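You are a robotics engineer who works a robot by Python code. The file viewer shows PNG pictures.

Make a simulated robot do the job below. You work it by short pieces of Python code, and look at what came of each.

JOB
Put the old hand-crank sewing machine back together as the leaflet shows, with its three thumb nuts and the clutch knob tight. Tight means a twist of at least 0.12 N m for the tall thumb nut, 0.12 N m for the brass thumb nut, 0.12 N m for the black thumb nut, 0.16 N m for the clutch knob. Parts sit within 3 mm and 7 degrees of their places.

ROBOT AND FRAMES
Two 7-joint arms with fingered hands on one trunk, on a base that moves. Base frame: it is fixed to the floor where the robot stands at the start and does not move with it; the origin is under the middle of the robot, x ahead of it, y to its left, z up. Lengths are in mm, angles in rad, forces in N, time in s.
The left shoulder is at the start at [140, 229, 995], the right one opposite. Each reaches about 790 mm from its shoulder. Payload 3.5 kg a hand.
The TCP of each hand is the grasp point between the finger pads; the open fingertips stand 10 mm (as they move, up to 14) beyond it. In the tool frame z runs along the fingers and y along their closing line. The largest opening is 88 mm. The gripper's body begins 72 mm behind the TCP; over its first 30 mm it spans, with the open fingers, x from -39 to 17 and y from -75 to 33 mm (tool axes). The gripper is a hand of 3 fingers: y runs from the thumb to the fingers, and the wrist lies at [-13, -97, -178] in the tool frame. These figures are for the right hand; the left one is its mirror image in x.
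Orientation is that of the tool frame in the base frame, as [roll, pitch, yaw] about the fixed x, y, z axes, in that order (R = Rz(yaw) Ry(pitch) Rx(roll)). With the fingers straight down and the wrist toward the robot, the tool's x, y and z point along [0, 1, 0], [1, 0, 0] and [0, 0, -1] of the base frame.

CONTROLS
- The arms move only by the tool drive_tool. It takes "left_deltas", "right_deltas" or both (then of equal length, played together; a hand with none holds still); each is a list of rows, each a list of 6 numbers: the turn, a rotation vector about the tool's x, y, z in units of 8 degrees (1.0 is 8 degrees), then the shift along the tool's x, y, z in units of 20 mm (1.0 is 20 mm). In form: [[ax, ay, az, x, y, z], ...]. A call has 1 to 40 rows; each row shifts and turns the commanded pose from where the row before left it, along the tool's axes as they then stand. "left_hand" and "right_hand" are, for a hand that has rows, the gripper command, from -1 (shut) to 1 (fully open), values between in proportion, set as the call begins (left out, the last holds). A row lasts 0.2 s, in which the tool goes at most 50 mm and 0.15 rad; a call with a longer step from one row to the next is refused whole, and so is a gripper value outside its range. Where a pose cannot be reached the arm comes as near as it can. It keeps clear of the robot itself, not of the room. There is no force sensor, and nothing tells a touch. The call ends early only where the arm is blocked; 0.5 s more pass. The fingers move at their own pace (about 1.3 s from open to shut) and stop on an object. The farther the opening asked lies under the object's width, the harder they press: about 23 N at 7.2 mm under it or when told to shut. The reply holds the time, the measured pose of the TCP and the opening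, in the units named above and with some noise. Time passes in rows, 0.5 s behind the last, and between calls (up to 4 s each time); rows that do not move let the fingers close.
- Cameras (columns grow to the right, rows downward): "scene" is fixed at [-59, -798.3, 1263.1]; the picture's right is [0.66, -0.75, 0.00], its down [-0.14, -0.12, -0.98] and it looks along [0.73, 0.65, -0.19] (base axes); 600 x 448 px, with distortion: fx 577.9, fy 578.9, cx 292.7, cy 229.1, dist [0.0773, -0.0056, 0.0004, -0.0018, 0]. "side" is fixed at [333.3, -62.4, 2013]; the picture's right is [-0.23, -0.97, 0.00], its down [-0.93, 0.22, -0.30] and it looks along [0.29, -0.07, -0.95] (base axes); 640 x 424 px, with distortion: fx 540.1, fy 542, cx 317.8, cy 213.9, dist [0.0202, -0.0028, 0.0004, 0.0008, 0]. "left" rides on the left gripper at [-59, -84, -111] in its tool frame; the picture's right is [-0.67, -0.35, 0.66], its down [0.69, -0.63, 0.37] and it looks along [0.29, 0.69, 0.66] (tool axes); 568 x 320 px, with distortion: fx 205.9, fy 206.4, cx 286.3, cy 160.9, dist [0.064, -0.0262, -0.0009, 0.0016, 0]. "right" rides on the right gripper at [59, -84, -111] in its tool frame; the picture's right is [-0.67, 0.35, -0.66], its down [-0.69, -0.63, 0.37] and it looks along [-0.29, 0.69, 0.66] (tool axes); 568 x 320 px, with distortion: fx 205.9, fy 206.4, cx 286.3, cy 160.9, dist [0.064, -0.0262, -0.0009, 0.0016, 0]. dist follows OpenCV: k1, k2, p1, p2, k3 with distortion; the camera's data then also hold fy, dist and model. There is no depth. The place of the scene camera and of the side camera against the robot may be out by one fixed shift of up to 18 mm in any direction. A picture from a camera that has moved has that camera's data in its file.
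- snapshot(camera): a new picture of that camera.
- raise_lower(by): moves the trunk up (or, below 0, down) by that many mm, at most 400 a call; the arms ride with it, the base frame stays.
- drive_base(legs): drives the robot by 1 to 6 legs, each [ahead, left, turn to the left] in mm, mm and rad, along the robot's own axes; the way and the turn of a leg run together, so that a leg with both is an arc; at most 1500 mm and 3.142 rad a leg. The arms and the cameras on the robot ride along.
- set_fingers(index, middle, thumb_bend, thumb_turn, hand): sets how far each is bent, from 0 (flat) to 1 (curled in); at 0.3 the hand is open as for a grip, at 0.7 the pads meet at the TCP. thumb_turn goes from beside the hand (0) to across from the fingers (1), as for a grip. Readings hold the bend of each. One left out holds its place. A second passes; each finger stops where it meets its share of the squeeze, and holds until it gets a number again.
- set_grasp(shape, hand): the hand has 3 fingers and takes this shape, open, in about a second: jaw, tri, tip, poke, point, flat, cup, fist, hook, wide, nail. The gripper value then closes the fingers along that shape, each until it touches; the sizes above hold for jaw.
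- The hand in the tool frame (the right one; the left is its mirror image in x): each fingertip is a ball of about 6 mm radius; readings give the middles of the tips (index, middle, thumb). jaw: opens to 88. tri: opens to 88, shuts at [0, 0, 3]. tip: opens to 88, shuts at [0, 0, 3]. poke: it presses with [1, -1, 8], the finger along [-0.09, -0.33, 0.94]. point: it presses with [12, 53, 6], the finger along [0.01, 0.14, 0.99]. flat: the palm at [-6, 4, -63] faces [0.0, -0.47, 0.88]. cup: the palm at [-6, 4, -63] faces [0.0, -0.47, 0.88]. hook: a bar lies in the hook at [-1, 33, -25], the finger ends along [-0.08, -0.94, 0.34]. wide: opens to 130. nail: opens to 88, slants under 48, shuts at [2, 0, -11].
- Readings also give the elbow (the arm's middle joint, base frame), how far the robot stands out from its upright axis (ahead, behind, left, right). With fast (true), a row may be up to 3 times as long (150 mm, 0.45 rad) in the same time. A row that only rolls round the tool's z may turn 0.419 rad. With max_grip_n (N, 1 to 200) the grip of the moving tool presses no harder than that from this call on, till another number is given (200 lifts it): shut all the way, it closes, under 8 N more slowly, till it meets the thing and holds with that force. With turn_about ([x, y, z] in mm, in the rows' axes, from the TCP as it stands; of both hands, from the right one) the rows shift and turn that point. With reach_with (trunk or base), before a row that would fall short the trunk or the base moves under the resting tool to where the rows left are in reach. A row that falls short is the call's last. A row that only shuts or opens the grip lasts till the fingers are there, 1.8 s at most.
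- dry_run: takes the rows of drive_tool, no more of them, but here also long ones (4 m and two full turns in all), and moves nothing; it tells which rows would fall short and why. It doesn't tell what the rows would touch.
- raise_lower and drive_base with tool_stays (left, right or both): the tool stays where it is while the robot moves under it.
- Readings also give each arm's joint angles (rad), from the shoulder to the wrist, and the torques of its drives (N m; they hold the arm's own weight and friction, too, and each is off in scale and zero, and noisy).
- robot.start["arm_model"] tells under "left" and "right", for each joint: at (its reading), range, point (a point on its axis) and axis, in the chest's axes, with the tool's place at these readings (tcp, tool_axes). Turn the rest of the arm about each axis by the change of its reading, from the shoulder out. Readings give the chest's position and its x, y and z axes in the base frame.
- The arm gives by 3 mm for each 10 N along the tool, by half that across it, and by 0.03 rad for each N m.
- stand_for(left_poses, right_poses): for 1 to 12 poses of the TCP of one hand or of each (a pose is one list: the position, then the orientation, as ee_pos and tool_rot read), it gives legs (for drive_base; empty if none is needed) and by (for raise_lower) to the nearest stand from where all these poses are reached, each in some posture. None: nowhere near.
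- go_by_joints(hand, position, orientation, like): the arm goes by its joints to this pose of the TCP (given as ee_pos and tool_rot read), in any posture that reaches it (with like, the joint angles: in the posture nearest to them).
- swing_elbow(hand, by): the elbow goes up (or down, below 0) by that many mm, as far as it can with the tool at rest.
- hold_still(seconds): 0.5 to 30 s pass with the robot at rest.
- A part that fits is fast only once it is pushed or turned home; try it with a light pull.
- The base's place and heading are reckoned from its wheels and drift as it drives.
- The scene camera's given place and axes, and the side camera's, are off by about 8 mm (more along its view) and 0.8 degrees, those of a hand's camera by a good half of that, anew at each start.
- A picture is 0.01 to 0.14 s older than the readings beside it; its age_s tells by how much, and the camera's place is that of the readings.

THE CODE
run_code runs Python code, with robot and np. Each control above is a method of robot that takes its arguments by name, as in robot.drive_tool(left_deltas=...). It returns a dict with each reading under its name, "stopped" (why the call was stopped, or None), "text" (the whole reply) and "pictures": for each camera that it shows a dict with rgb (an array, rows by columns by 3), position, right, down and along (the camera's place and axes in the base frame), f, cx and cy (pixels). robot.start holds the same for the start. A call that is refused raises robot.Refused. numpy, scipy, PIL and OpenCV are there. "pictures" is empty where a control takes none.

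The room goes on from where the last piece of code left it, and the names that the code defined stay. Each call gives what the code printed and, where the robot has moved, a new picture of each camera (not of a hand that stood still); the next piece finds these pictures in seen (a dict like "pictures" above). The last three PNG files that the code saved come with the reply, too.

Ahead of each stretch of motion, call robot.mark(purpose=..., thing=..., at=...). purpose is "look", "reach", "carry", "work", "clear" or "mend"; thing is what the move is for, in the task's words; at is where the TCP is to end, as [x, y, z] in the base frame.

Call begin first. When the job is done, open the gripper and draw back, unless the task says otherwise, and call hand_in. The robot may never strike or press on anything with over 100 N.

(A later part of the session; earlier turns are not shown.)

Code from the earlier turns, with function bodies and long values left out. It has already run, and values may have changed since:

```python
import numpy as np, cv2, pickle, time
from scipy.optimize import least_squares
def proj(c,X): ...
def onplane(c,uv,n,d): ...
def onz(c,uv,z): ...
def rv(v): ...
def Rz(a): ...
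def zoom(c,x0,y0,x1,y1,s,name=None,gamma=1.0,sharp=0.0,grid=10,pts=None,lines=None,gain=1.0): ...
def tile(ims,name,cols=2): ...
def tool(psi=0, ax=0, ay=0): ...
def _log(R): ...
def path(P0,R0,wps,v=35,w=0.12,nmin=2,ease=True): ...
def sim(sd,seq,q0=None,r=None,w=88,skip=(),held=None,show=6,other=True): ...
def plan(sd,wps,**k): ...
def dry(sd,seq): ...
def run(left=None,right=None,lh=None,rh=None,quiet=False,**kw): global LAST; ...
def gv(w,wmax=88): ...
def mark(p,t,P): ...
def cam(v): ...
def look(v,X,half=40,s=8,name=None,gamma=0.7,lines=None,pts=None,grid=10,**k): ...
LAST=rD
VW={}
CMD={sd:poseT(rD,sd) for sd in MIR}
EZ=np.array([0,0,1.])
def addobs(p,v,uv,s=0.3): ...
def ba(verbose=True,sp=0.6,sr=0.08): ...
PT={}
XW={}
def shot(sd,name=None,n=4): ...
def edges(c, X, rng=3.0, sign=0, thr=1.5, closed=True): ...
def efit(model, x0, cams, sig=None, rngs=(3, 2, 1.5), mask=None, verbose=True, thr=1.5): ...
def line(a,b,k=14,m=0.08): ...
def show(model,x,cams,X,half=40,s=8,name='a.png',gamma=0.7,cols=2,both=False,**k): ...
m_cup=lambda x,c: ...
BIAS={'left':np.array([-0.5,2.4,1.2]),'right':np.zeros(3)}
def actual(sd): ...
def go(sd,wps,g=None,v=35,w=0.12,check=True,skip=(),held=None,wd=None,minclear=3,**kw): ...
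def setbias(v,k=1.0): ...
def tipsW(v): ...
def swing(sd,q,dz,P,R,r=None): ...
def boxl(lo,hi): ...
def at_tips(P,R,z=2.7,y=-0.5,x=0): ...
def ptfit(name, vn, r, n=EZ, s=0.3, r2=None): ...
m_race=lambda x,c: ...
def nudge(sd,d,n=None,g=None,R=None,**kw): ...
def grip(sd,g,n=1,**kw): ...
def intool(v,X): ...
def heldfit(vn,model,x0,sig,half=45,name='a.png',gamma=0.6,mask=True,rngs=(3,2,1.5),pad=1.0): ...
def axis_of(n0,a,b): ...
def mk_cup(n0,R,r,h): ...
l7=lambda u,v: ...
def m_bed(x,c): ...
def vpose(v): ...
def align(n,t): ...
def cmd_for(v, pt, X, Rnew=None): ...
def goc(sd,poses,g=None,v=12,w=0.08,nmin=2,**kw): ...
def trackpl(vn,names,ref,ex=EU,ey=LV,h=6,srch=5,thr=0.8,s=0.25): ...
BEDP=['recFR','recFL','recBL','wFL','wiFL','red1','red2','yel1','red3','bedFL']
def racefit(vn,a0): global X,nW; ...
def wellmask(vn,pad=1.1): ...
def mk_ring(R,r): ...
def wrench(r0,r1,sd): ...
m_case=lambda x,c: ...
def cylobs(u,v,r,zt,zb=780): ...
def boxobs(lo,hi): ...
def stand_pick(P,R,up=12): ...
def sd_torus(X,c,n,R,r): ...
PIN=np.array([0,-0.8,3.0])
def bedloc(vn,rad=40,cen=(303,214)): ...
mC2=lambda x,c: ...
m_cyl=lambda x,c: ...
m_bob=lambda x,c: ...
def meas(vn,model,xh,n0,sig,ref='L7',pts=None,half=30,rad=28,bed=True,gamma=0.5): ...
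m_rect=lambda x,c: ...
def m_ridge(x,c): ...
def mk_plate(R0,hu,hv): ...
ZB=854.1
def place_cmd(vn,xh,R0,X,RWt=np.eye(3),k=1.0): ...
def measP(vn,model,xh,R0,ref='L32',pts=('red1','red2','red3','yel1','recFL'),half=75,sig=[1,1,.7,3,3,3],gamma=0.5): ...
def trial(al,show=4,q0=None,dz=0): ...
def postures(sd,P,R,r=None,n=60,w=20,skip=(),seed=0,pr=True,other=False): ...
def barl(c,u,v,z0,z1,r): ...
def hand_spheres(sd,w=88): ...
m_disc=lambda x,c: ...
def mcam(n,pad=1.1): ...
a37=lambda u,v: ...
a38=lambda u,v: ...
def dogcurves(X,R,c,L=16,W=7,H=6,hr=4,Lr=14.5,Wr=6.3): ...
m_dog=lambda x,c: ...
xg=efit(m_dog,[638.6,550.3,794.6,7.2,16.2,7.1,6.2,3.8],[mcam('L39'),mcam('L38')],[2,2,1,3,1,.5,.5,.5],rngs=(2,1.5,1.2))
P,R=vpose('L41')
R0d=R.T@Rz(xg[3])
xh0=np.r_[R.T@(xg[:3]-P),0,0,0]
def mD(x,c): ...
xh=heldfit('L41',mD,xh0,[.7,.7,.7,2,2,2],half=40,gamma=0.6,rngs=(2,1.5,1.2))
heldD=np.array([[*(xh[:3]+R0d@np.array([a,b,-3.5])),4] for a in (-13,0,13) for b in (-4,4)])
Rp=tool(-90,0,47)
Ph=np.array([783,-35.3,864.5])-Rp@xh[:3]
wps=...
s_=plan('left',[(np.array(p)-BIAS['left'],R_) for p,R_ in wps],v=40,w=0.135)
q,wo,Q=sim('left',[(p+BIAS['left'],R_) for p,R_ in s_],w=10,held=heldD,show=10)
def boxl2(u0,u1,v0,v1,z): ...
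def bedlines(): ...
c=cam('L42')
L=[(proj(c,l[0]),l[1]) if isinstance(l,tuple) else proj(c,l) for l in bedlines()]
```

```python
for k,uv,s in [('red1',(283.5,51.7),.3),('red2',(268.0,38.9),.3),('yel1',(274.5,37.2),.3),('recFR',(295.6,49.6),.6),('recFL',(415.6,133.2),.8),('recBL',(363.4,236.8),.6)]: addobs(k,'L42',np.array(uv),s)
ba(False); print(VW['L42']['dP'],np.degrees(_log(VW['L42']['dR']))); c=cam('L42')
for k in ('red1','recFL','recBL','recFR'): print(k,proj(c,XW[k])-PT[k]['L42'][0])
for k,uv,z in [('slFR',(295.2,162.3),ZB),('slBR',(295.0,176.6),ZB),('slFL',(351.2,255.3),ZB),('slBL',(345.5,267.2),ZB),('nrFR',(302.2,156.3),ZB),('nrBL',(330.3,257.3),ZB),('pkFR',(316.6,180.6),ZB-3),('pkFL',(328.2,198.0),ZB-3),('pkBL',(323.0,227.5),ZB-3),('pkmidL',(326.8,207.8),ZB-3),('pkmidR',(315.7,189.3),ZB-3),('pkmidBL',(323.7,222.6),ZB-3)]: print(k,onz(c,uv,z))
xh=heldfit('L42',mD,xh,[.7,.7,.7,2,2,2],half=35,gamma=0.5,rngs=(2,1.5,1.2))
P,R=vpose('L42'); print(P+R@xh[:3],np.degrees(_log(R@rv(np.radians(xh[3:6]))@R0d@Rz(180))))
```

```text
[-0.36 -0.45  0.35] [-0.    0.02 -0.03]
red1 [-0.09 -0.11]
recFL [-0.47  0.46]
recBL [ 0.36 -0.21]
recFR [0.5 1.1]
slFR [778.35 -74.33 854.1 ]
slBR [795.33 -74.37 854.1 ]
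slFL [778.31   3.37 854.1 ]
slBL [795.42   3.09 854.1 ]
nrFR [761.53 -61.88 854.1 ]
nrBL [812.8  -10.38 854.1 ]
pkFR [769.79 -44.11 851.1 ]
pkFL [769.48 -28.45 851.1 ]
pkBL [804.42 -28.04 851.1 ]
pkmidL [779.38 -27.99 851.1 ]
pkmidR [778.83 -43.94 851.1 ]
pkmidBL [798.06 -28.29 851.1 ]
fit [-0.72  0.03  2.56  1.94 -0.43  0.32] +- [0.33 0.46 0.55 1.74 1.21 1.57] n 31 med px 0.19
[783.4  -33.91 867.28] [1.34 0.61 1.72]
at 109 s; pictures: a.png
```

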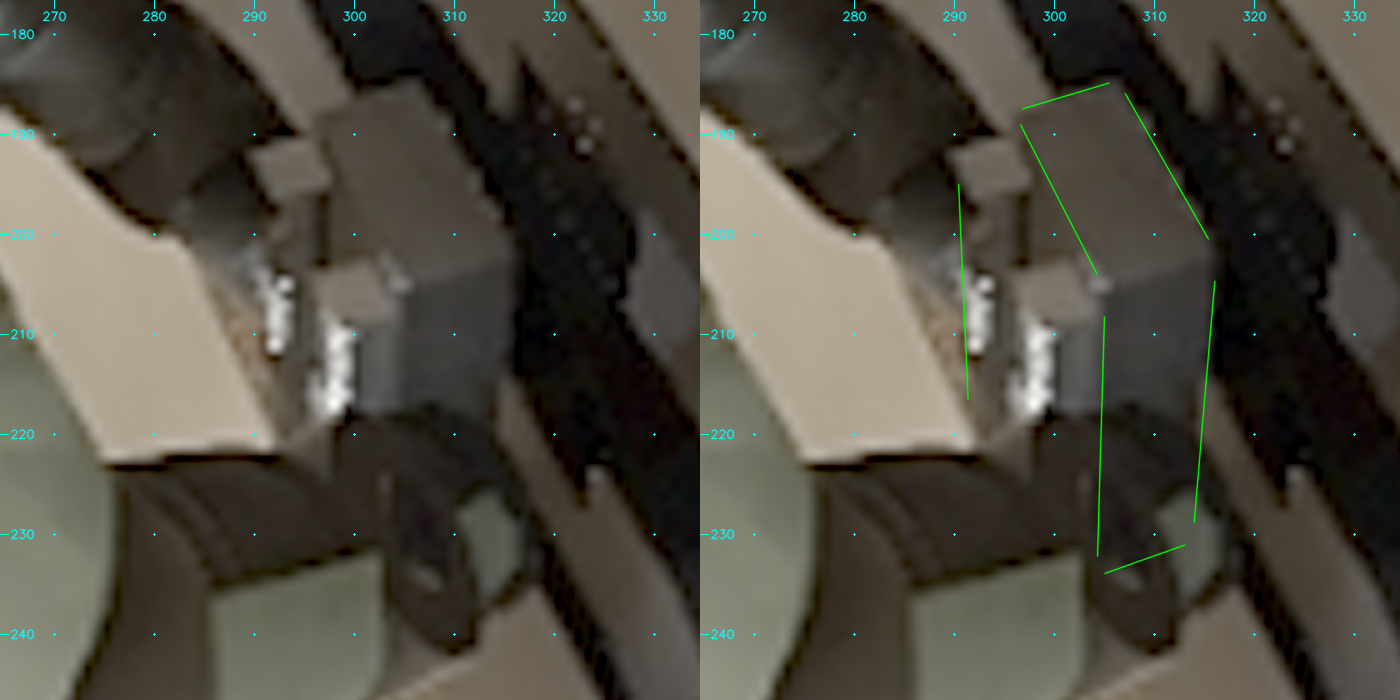

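```python
def refcurves(vn,curves,n=EZ,rng=1.8,thr=1.0):
    # snap plane curves to the edges seen in a reference view -> straight 3-D segments with their contrast sign
    c=mcam(vn); out=[]
    for L in curves:
        E,N,ok=edges(c,L,rng,0,thr)
        if ok.sum()<len(L)*0.5: continue
        X=onplane(c,E[ok],n,L[0]@n); m=X.mean(0); d=np.linalg.svd(X-m)[2][0]; d*=np.sign(d@(L[-1]-L[0]))
        out.append(m+np.outer((L-m)@d,d))
    return out
Z=lambda u,v:[u,v,ZB]
cur=[line(Z(697.6,-74),Z(697.6,4),24),line(Z(753.9,-74),Z(753.9,4),24),line(Z(698,-74.8),Z(753,-74.8),20),line(Z(698,4.4),Z(753,4.4),16),
     line(Z(778.3,3.25),Z(795.4,3.25),10),line(Z(778.3,-9),Z(778.3,3),10),line(Z(795.4,-9),Z(795.4,3),10),line(Z(812.8,-22),Z(812.8,-10.5),8),
     line(Z(761.5,-61.8),Z(778,-61.8),10),line(Z(778.3,-74.35),Z(795.4,-74.35),10),line(Z(778.3,-74),Z(778.3,-62),8)]
RC=refcurves('L42',cur); print(len(RC))
def loc(vn,RC,cen=None,rad=0,rngs=(2.5,1.5,1.2),show_=None):
    # where the reference edges appear in this view -> correction of the hand's place
    c=mcam(vn)
    if cen is not None: cv2.circle(c['mask'],cen,rad,1,-1)
    m=lambda x,c:[L+x for L in RC]
    x=efit(m,[0,0,0],[c],[2,2,2],rngs=rngs,thr=1.0)
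    VW[vn]['dP']=VW[vn].get('dP',0)-x
    if show_: zoom(cam(vn),*show_,lines=[proj(cam(vn),L) for L in RC])
    return x
loc('L42',RC,(305,210),22)
CD=np.array([786.9,-35.8,0])
xh=np.r_[(xh[:3]+[-0.28,-0.35,2.5])/2,xh[3:]/2]
pc=place_cmd('L42',xh,R0d,CD+[0,0,859.8],Rz(180))
r0=LAST; r=goc('left',[pc],v=5,nmin=3)
shot('left','L43',6); print(wrench(r0,r,'left'))
loc('L43',RC,(305,210),22,show_=(270,120,380,280,7,'b.png',0.45))
xh2=heldfit('L43',mD,xh,[.7,.7,.7,2,2,2],half=35,gamma=0.45,rngs=(2,1.5,1.2))
P,R=vpose('L43'); print(P+R@xh[:3],P+R@xh2[:3],np.degrees(_log(R@rv(np.radians(xh2[3:6]))@R0d@Rz(180))))
```

```text
11
fit [-0.04  0.04  0.03] +- [0.11 0.1  0.09] n 149 med px 0.06
NOTE ["left joints allow a turn about the tool's z of: [4.887, -0.873]"]
left P [783.5 -37.  861. ] err [-3.1  1.1  3.7] rot [-0.  -0.2  0.2] w 11.1 q [ 0.77  0.39 -1.02  1.78  0.48 -0.99 -0.14] elb [565. 333. 971.] stop None
L43 ee-cmd [-3.1  1.1  3.7] cam-cmd [-2.7  0.8  2. ] rot [ 0.09 -0.25  0.16]
[-0.29  0.26 -0.17]
fit [-0.31  0.25 -0.67] +- [0.12 0.12 0.09] n 139 med px 0.07
fit [-0.42  0.06  2.48  2.08  0.32  0.81] +- [0.35 0.48 0.55 1.65 1.15 1.62] n 32 med px 0.28
[785.61 -37.32 858.75] [785.62 -37.54 858.84] [ 1.19 -0.75  0.23]
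at 111 s; pictures: scene, left, side, b.png, a.png
```

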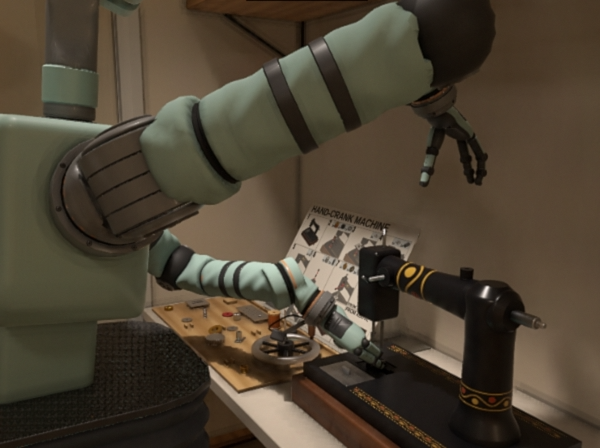

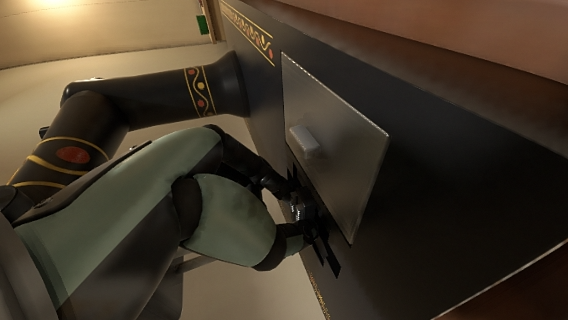

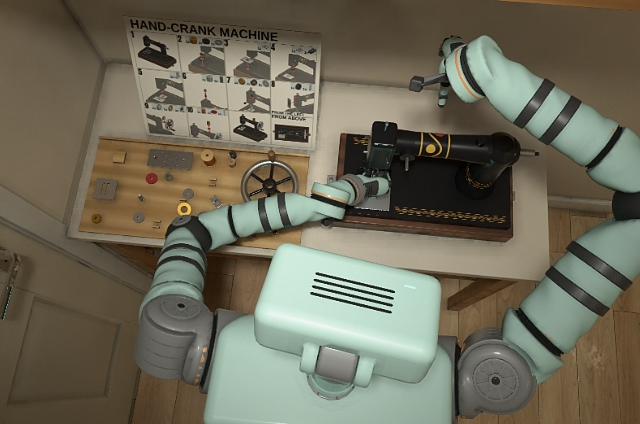

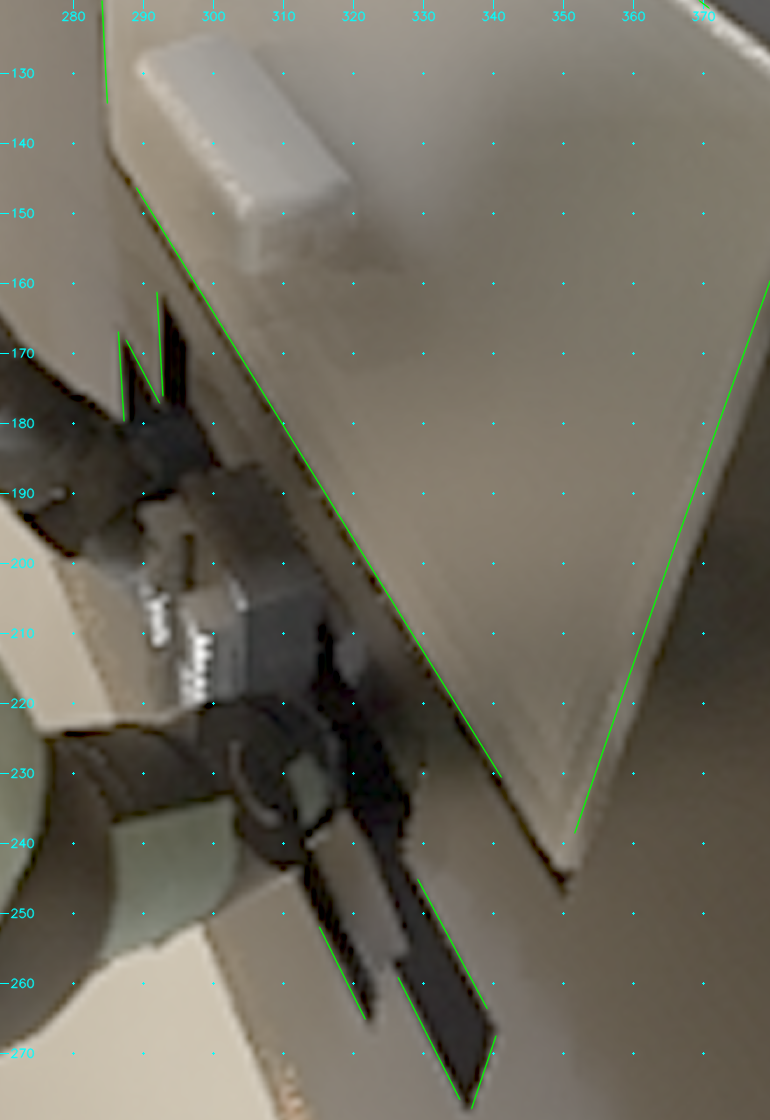

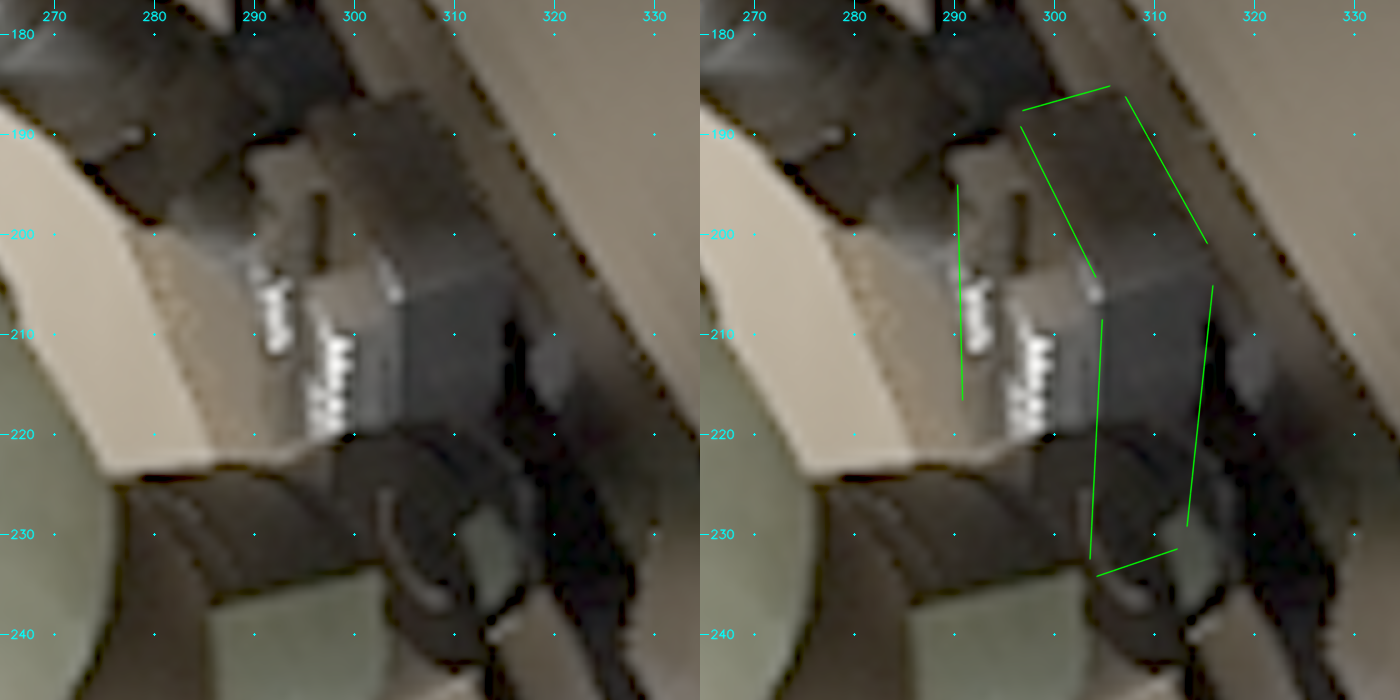

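```python
xh=(xh+xh2)/2
P0,R0_=CMD['left']; r0=LAST
r=run(left=[(P0+[1.3,1.5,0],R0_),(P0+[1.3,1.5,-1],R0_),(P0+[1.3,1.5,-3.5],R0_)])
shot('left','L44',6); print(wrench(r0,r,'left'))
loc('L44',RC,(305,210),22)
xh2=heldfit('L44',mD,xh,[.7,.7,.7,2,2,2],half=35,gamma=0.45,rngs=(2,1.5,1.2))
P,R=vpose('L44'); print(P+R@xh[:3],P+R@xh2[:3],np.degrees(_log(R@rv(np.radians(xh2[3:6]))@R0d@Rz(180))))
```

```text
NOTE ["left joints allow a turn about the tool's z of: [4.887, -0.873]"]
left P [785.7 -36.9 856.9] err [-2.3 -0.3  3.1] rot [ 0.  -0.3  0.2] w 11.4 q [ 0.77  0.39 -1.03  1.77  0.48 -0.97 -0.15] elb [563. 334. 972.] stop None
L44 ee-cmd [-2.3 -0.3  3.1] cam-cmd [-2.3  1.9  3.6] rot [ 0.04 -0.35  0.15]
[ 1.09 -0.19  0.76]
fit [-0.29  1.01  0.89] +- [0.12 0.14 0.09] n 121 med px 0.08
fit [-0.28 -0.15  2.5   1.42 -0.95  0.37] +- [0.37 0.5  0.56 1.77 1.23 1.59] n 25 med px 0.15
[787.51 -36.82 854.23] [787.63 -36.72 854.37] [0.39 0.43 0.03]
at 112 s; pictures: scene, left, side, a.png
```

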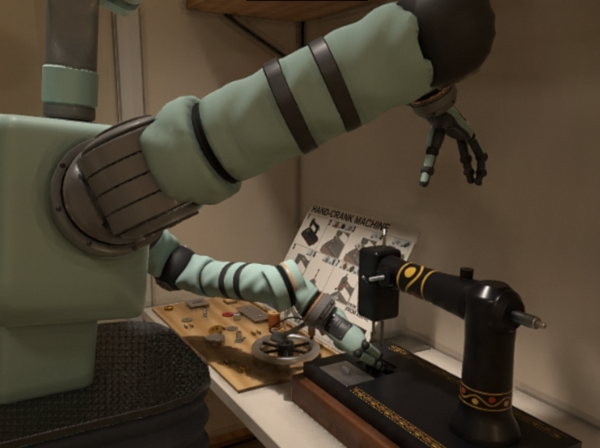

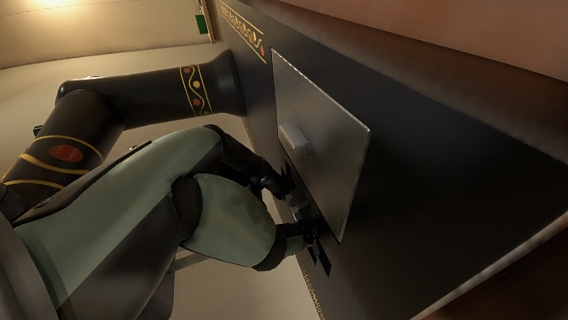

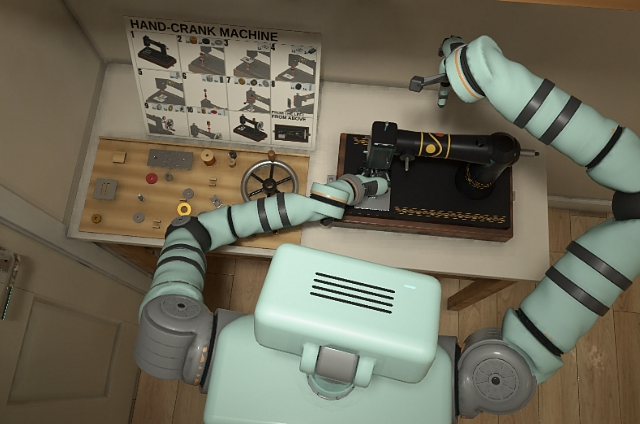

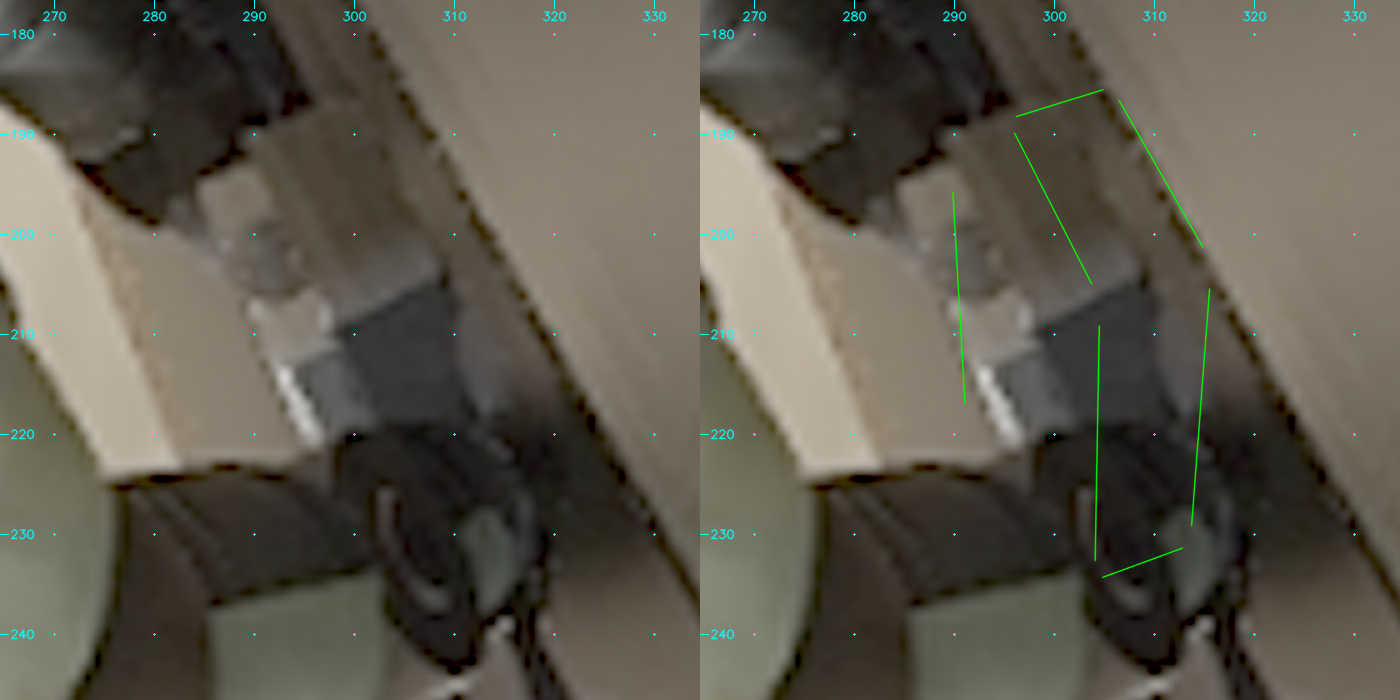

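```python
c=cam('L44')
# near end face corners: top right, top left, bottom left
obs=[((16.3,7.35,0),(289.5,190.3)),((16.3,-7.35,0),(298.0,209.8)),((16.3,-7.35,-7.1),(309.2,204.0))]
def res(x):
    R=rv(np.radians(x[3:6]))@Rz(180)
    e=[ (proj(c,x[:3]+R@np.array(p))-uv)/0.4 for p,uv in obs]
    return np.r_[np.concatenate(e),(x[:3]-[787.5,-36.8,854.3])/[1,0.7,0.7],x[3]/3,x[5]/2]
s=least_squares(res,[787.5,-36.8,854.3,0,12,0]); print(s.x,s.fun)
xw=s.x; Rw=rv(np.radians(xw[3:6]))@Rz(180)
for p in [(16.3,7.35,-7.1),(16.3,-7.35,-7.1),(-16.3,7.35,-7.1),(-16.3,-7.35,-7.1)]: print(p,xw[:3]+Rw@np.array(p))
pk=boxl2(769.6,804.4,-43.7,-28,ZB-3)
tile([look(c,xw[:3],30,12,None,0.45,dogcurves(xw[:3],Rw,c,*xg[4:8])+[(pk,(255,0,0))]),look(c,xw[:3],30,12,None,0.45)],'a.png')
```

```text
[787.1  -36.75 854.28   1.1   15.41  -1.54] [ 0.07  0.69  0.3  -0.89 -0.38  0.31 -0.4   0.07 -0.02  0.37 -0.77]
(16.3, 7.35, -7.1) [769.3  -43.55 851.66]
(16.3, -7.35, -7.1) [769.72 -28.85 851.89]
(-16.3, 7.35, -7.1) [800.71 -44.33 842.99]
(-16.3, -7.35, -7.1) [801.14 -29.64 843.22]
at 112 s; pictures: a.png
```

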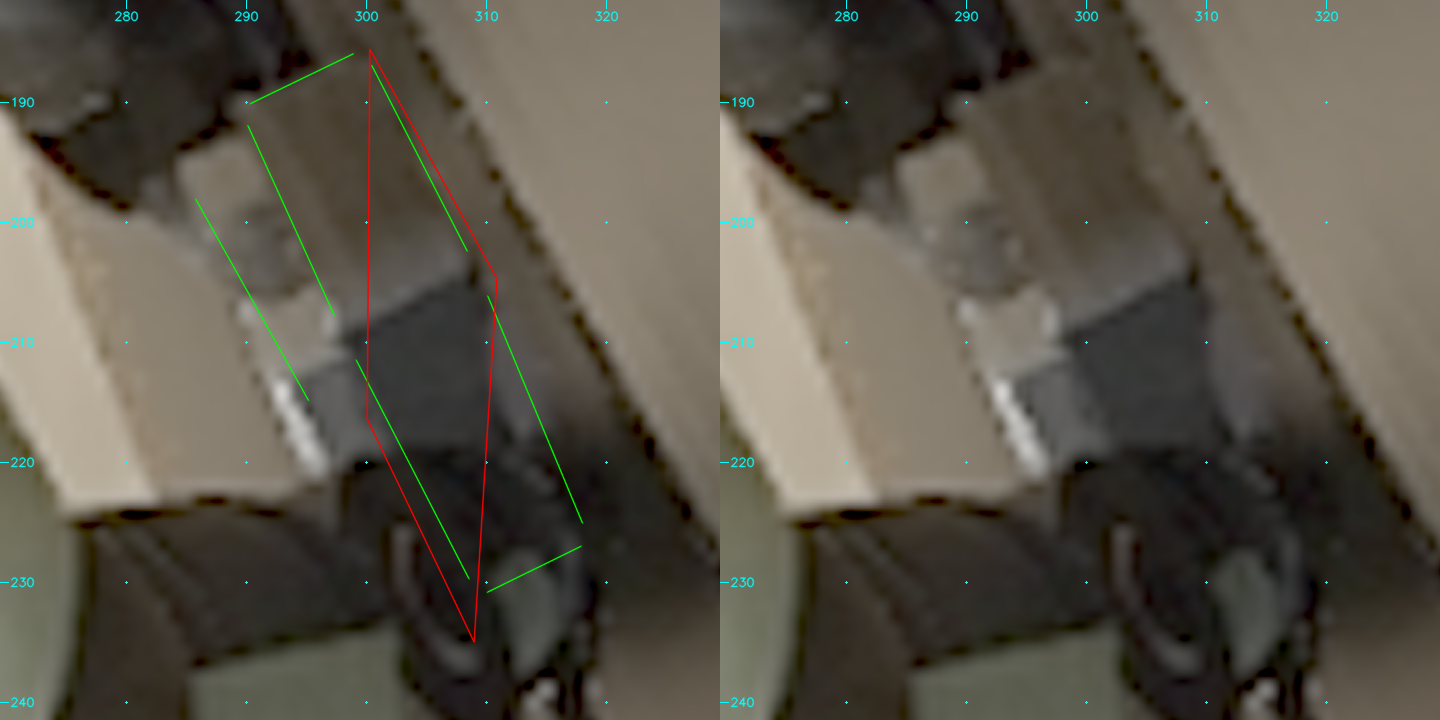

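```python
P0,R0_=CMD['left']; r0=LAST
r=run(left=[(P0+[1.5,0.7,-0.2],R0_),(P0+[1.6,0.7,-1.5],R0_),(P0+[0.9,0.7,-3.4],R0_)])
shot('left','L45',6); print(wrench(r0,r,'left'))
loc('L45',RC,(305,210),22)
P,R=vpose('L45'); X=P+R@xh[:3]; print(X)
c=cam('L45')
tile([look(c,X,30,12,None,0.45,dogcurves(np.array([787,-35.9,851.0]),Rz(180),c,*xg[4:8])+[(pk,(255,0,0))]),look(c,X,30,12,None,0.45)],'a.png')
```

```text
NOTE ["left joints allow a turn about the tool's z of: [4.887, -0.873]"]
left P [785.7 -35.9 855.2] err [-3.2  0.1  4.8] rot [ 0.1 -0.3  0.2] w 10.4 q [ 0.76  0.39 -1.03  1.76  0.47 -0.96 -0.15] elb [560. 333. 971.] stop None
L45 ee-cmd [-3.2  0.1  4.8] cam-cmd [-2.6  1.6  4. ] rot [-0.01 -0.21  0.16]
[-1.7   0.96  0.74]
fit [0.45 1.5  1.47] +- [0.15 0.16 0.11] n 117 med px 0.14
[787.08 -36.62 851.29]
at 113 s; pictures: scene, left, side, a.png
```

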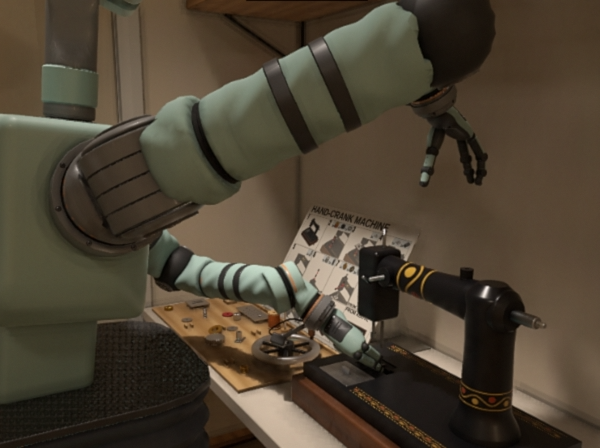

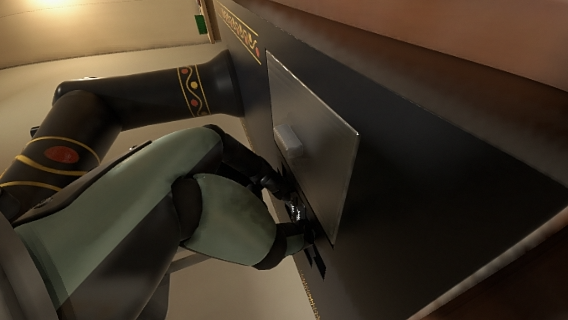

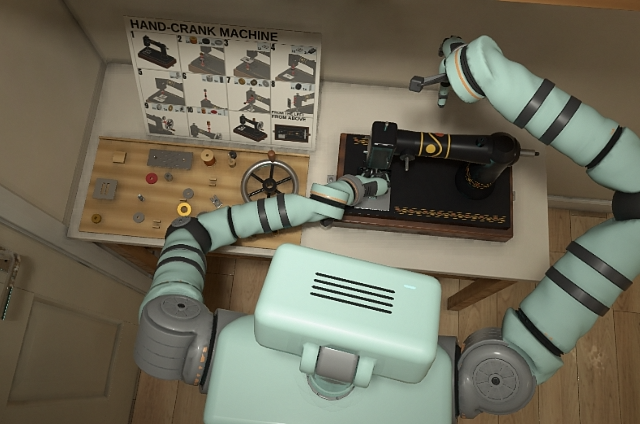

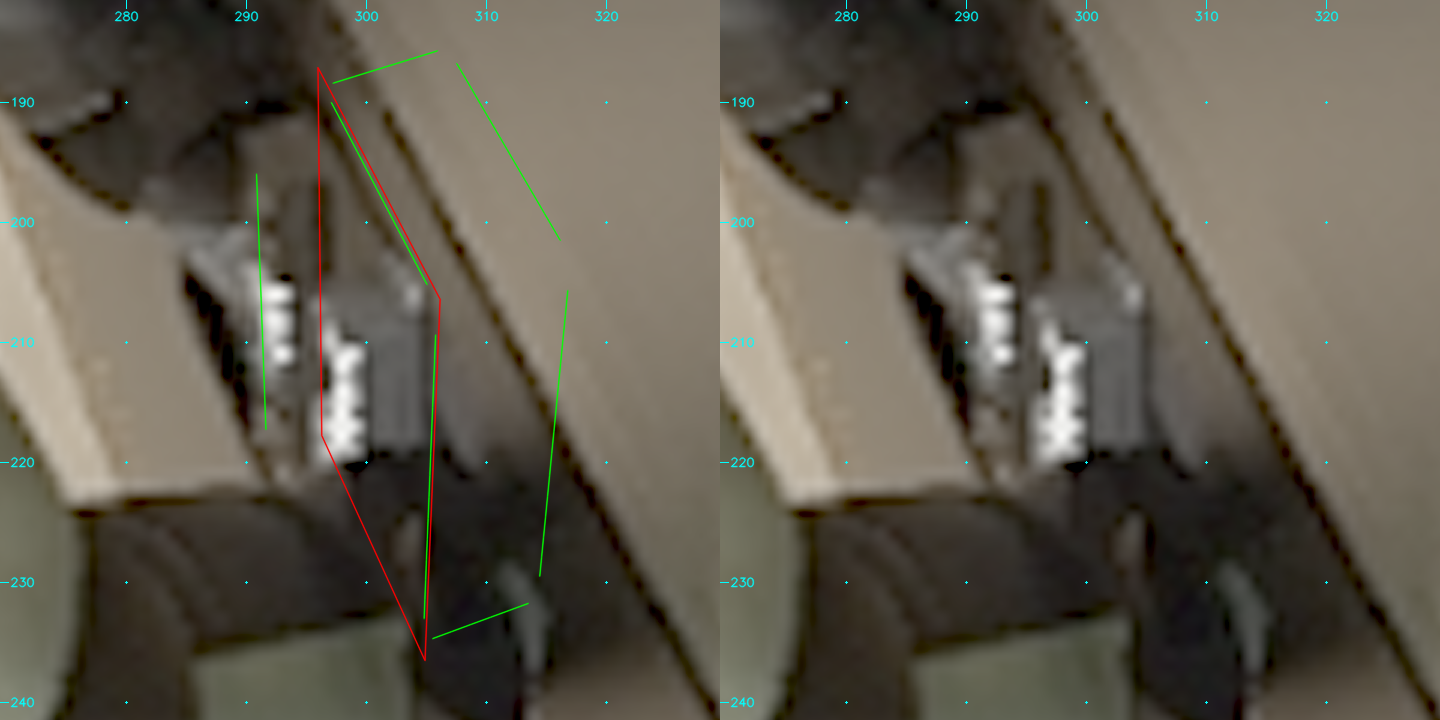

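```python
mark('work','feed dog',[785,-36,853])
r0=LAST; r=nudge('left',[0,0,-1.6],1); print('press',wrench(r0,r,'left'))
shot('left','L46',4); loc('L46',RC,(305,210),22); P,R=vpose('L46'); print(P+R@xh[:3])
mark('clear','feed dog',[752,-28,882])
r=grip('left',gv(26),1)
P0,R0_=CMD['left']
s_=path(P0,R0_,[(P0+[-2,0,11],R0_),(P0+[-30,6,28],R0_)],v=14)
sim('left',[(p+[-2.5,0,3],R_) for p,R_ in s_],w=26,skip=('bed',))
r=run(left=s_)
shot('left','L47',6); loc('L47',RC)
c=cam('L47')
tile([look(c,[787,-36,851],30,12,None,0.45,dogcurves(np.array([787,-35.9,851.0]),Rz(180),c,*xg[4:8])+[(pk,(255,0,0))]),look(c,[787,-36,851],30,12,None,0.45)],'a.png')
```

```text
NOTE ["left joints allow a turn about the tool's z of: [4.887, -0.873]"]
left P [784.  -36.8 852.6] err [-4.9 -0.8  3.8] rot [ 0.1 -0.3  0.2] w 10.0 q [ 0.76  0.39 -1.03  1.76  0.47 -0.96 -0.15] elb [562. 335. 966.] stop None
press [ 1.38 -1.37  0.56]
L46 ee-cmd [-4.9 -0.8  3.8] cam-cmd [-2.6  1.1  4. ] rot [-0.   -0.24  0.09]
fit [-0.25  0.86  0.26] +- [0.15 0.17 0.11] n 114 med px 0.18
[786.93 -36.64 850.42]
NOTE ["left joints allow a turn about the tool's z of: [4.887, -0.873]"]
left P [784.7 -36.  853.9] err [-4.2 -0.1  5.1] rot [ 0.  -0.3  0.2] w 33.0 q [ 0.76  0.39 -1.03  1.76  0.47 -0.96 -0.15] elb [563. 335. 968.] stop None
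tips [[0.6, 23.0, 3.1], [7.2, -4.4, -41.1], [1.5, -24.0, 2.3]] [0.54, 0.94, 0.57, 1.0]
left 5 rows ikerr 0.2 q [ 0.74  0.42 -1.02  1.91  0.51 -1.09 -0.1 ] elbow [555. 343. 968.] | fingers/bars 3@1, palm/head 9@0, upper/chest 15@1, fingers/head 17@1, tips/plinth 18@0, tips/bars 20@1
NOTE ["left joints allow a turn about the tool's z of: [5.061, -1.047]"]
left P [757.1 -29.9 879.7] err [-1.8 -0.   2.9] rot [ 0.  -0.3  0.2] w 25.3 q [ 0.73  0.42 -1.01  1.93  0.5  -1.11 -0.09] elb [556. 343. 961.] stop None
L47 ee-cmd [-1.8 -0.   2.9] cam-cmd [-1.6  0.2  2.9] rot [ 0.01 -0.26  0.19]
fit [0.47 0.05 0.15] +- [0.22 0.18 0.14] n 150 med px 0.09
at 116 s; pictures: scene, left, side, a.png
```

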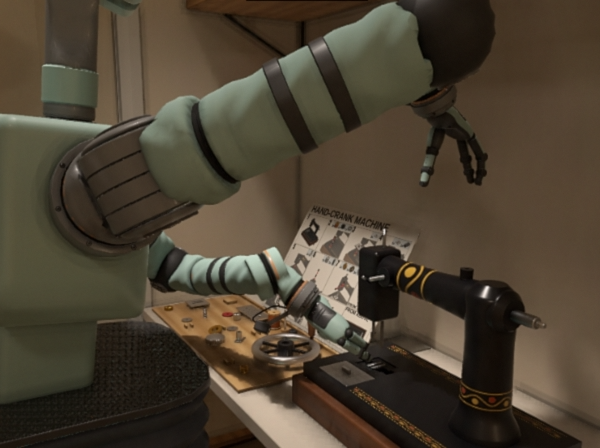

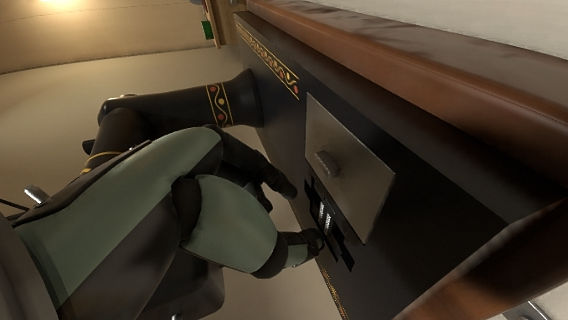

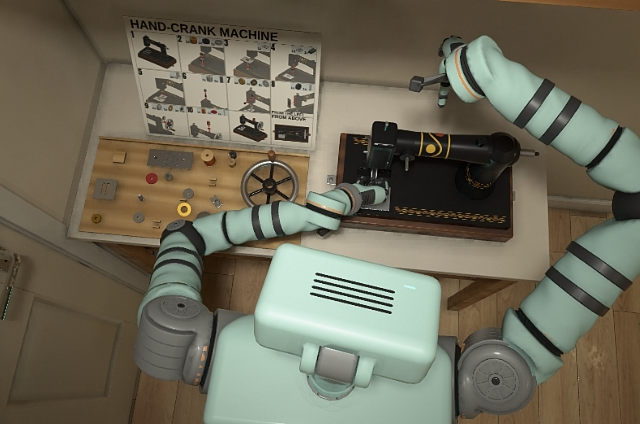

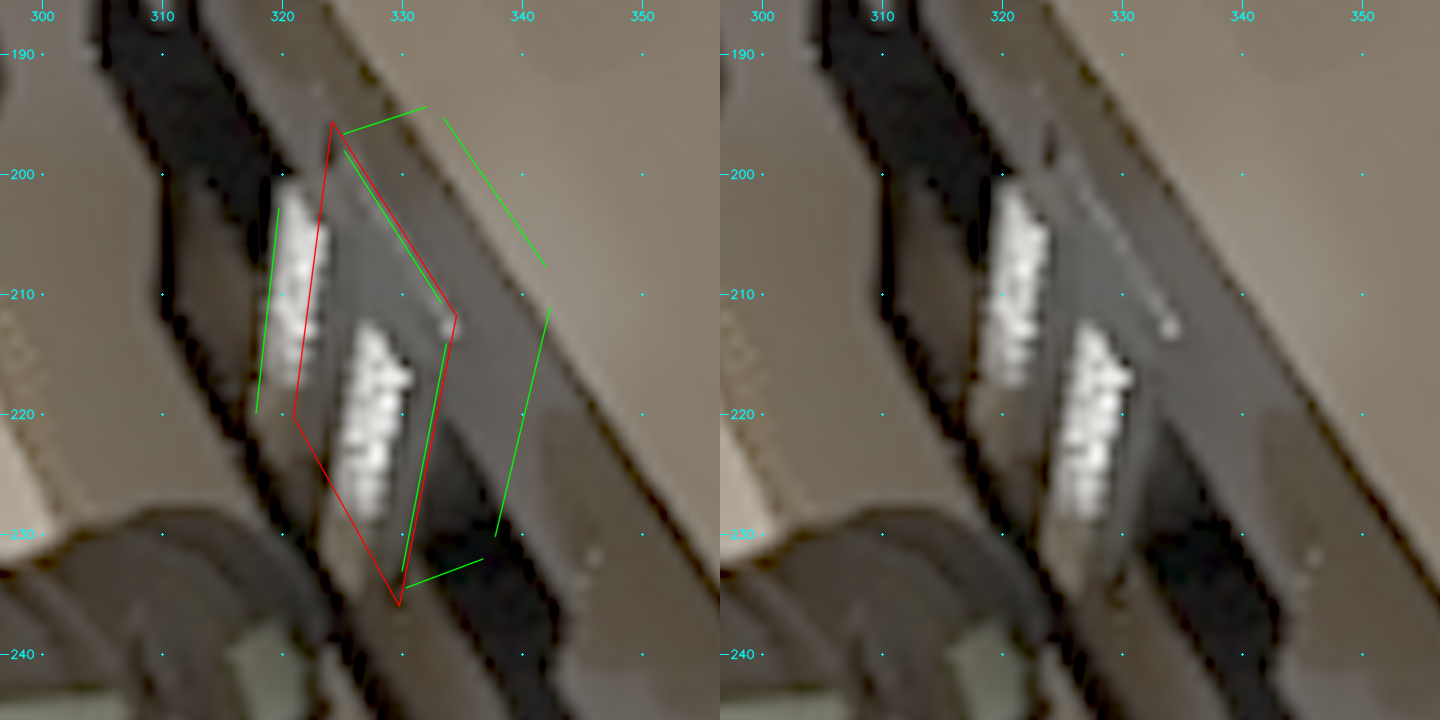

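```python
xn=efit(m_rect,[708.3,594.6,798.7,-1,25,24.7],[mcam('L37'),mcam('L38'),mcam('L39')],[2,2,1,3,1,1],rngs=(2,1.5,1.2))
show(m_rect,xn,[cam('L37'),cam('L38'),cam('L39')],xn[:3],70,4.5,'a.png',0.6,cols=3)
Rg=tool(90+xn[3],0,47); Xg=xn[:3]-[0,0,1.5]
Ph=Xg+[0,0,13]-Rg@PIN
wps=[([720,80,905],tool(-85,0,44)),([690,280,910],tool(-30,0,35)),([680,460,895],tool(40,0,35)),([705,585,845],tool(85,0,44)),(Ph,Rg)]
BIAS['left']=np.array([-2.5,-0.5,2.3])
s_=plan('left',[(np.array(p)-BIAS['left'],R_) for p,R_ in wps],v=45,w=0.14)
q,wo,Q=sim('left',[(p+BIAS['left'],R_) for p,R_ in s_],w=62,show=10,skip=('nplate',)); print(Q[::3])
s2=path(*s_[-1],[(s_[-1][0]-[0,0,13],Rg)],v=8)
q,wo,Q=sim('left',[(p+BIAS['left'],R_) for p,R_ in s2],q0=q,w=62,show=10,skip=('nplate',))
dry('left',s_+s2)
```

```text
fit [708.28 594.84 798.81  -0.07  24.97  25.04] +- [0.08 0.18 0.11 0.27 0.08 0.15] n 187 med px 0.17
left 26 rows ikerr 0.2 q [ 0.81  0.46  0.51  0.6  -0.1  -2.22  1.6 ] elbow [ 578.  380. 1008.] | upper/chest 14@25, tips/table 16@25, fingers/table 20@25, tips/bed 23@0, fingers/slideknob 24@0, tips/slideknob 24@0, tips/bars 24@0, fingers/bars 26@0, fingers/bed 27@0, fingers/head 28@0
[[ 0.7   0.49 -0.99  2.01  0.54 -1.14 -0.08]
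 [ 0.5   0.75 -0.83  2.34  0.6  -1.32  0.11]
 [ 0.29  0.79 -0.64  2.47  0.57 -1.61  0.44]
 [ 0.08  0.51 -0.31  2.48  0.58 -1.92  0.46]
 [ 0.06  0.38 -0.17  2.42  0.46 -2.13  0.65]
 [ 0.13  0.25 -0.01  2.28  0.33 -2.28  0.81]
 [ 0.25  0.19  0.19  2.06  0.2  -2.38  0.98]
 [ 0.45  0.24  0.39  1.62  0.06 -2.42  1.19]
 [ 0.73  0.4   0.53  0.88 -0.07 -2.32  1.52]]
left 2 rows ikerr 0.0 q [ 0.84  0.48  0.48  0.5  -0.1  -2.15  1.62] elbow [ 583.  383. 1016.] | tips/table 3@1, fingers/table 7@1, upper/chest 14@1, cam/fplate 18@1, cam/leaflet 21@1, cam/table 27@1, fingers/riser1 29@1, fingers/wallL 32@0, palm/riser1 32@1, cam/riser1 39@1
dry: every row is in reach
at 116 s; pictures: scene, side, a.png
```

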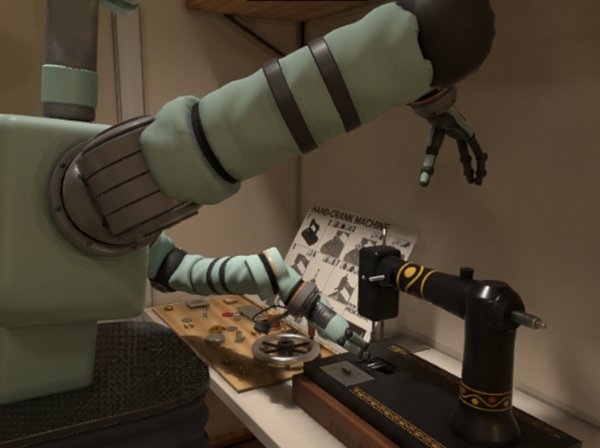

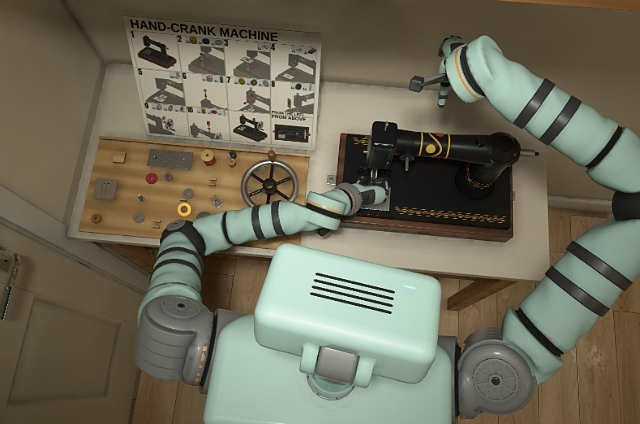

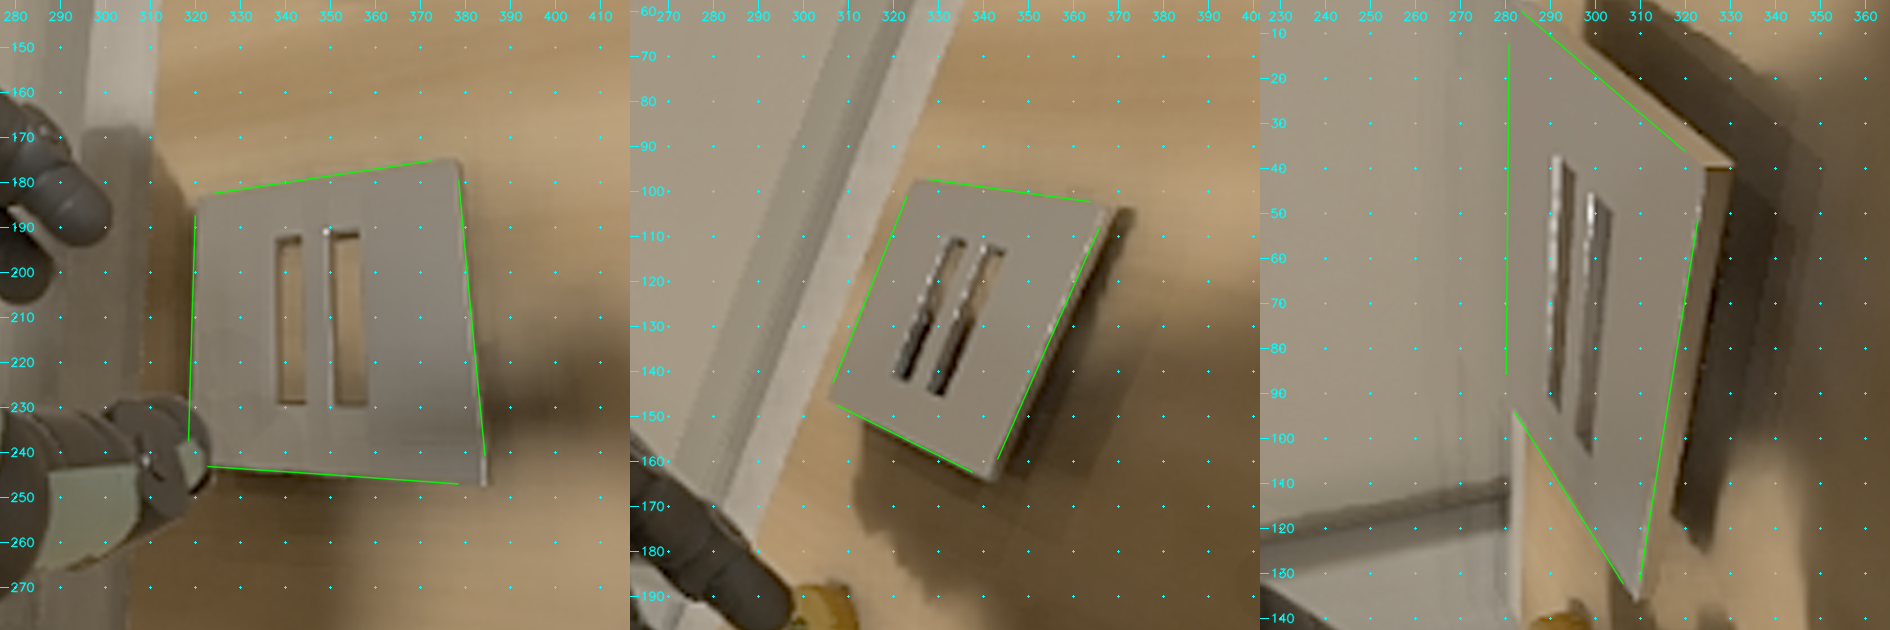

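```python
mark('reach','needle plate',Xg-Rg@PIN)
r=run(left=s_,lh=gv(62))
shot('left','L48',6)
c=mcam('L48')
x=efit(m_rect,xn,[c],[2,2,2,.5,.01,.01],rngs=(3,2,1.5))
P,R=vpose('L48'); print('tips rel',tipsW('L48')-x[:3], r['left_fingertips'])
zoom(c,150,60,450,320,5,'a.png',0.6,lines=[proj(c,l) for l in m_rect(x,c)])
```

```text
NOTE ["left joints allow a turn about the tool's z of: [1.92, -0.175]"]
left P [711.8 597.2 811.4] err [-1.2  1.   1.3] rot [-0.2 -0.   0.1] w 63.8 q [ 0.77  0.5   0.34  0.67  0.16 -2.33  1.69] elb [ 568.  390. 1001.] stop None
L48 ee-cmd [-1.2  1.   1.3] cam-cmd [-1.5  0.7  1.4] rot [-0.21 -0.16 -0.03]
fit [708.24 595.01 798.72  -0.05  24.97  25.04] +- [0.77 0.42 0.31 0.42 0.01 0.01] n 57 med px 0.11
tips rel [[  0.92  38.98  11.14]
 [ 27.39  -1.55  44.82]
 [  1.61 -35.62  10.82]] [[0.7, 37.0, 2.8], [7.0, -3.6, -39.5], [-0.3, -37.6, 2.6]]
at 123 s; pictures: scene, left, side, a.png
```

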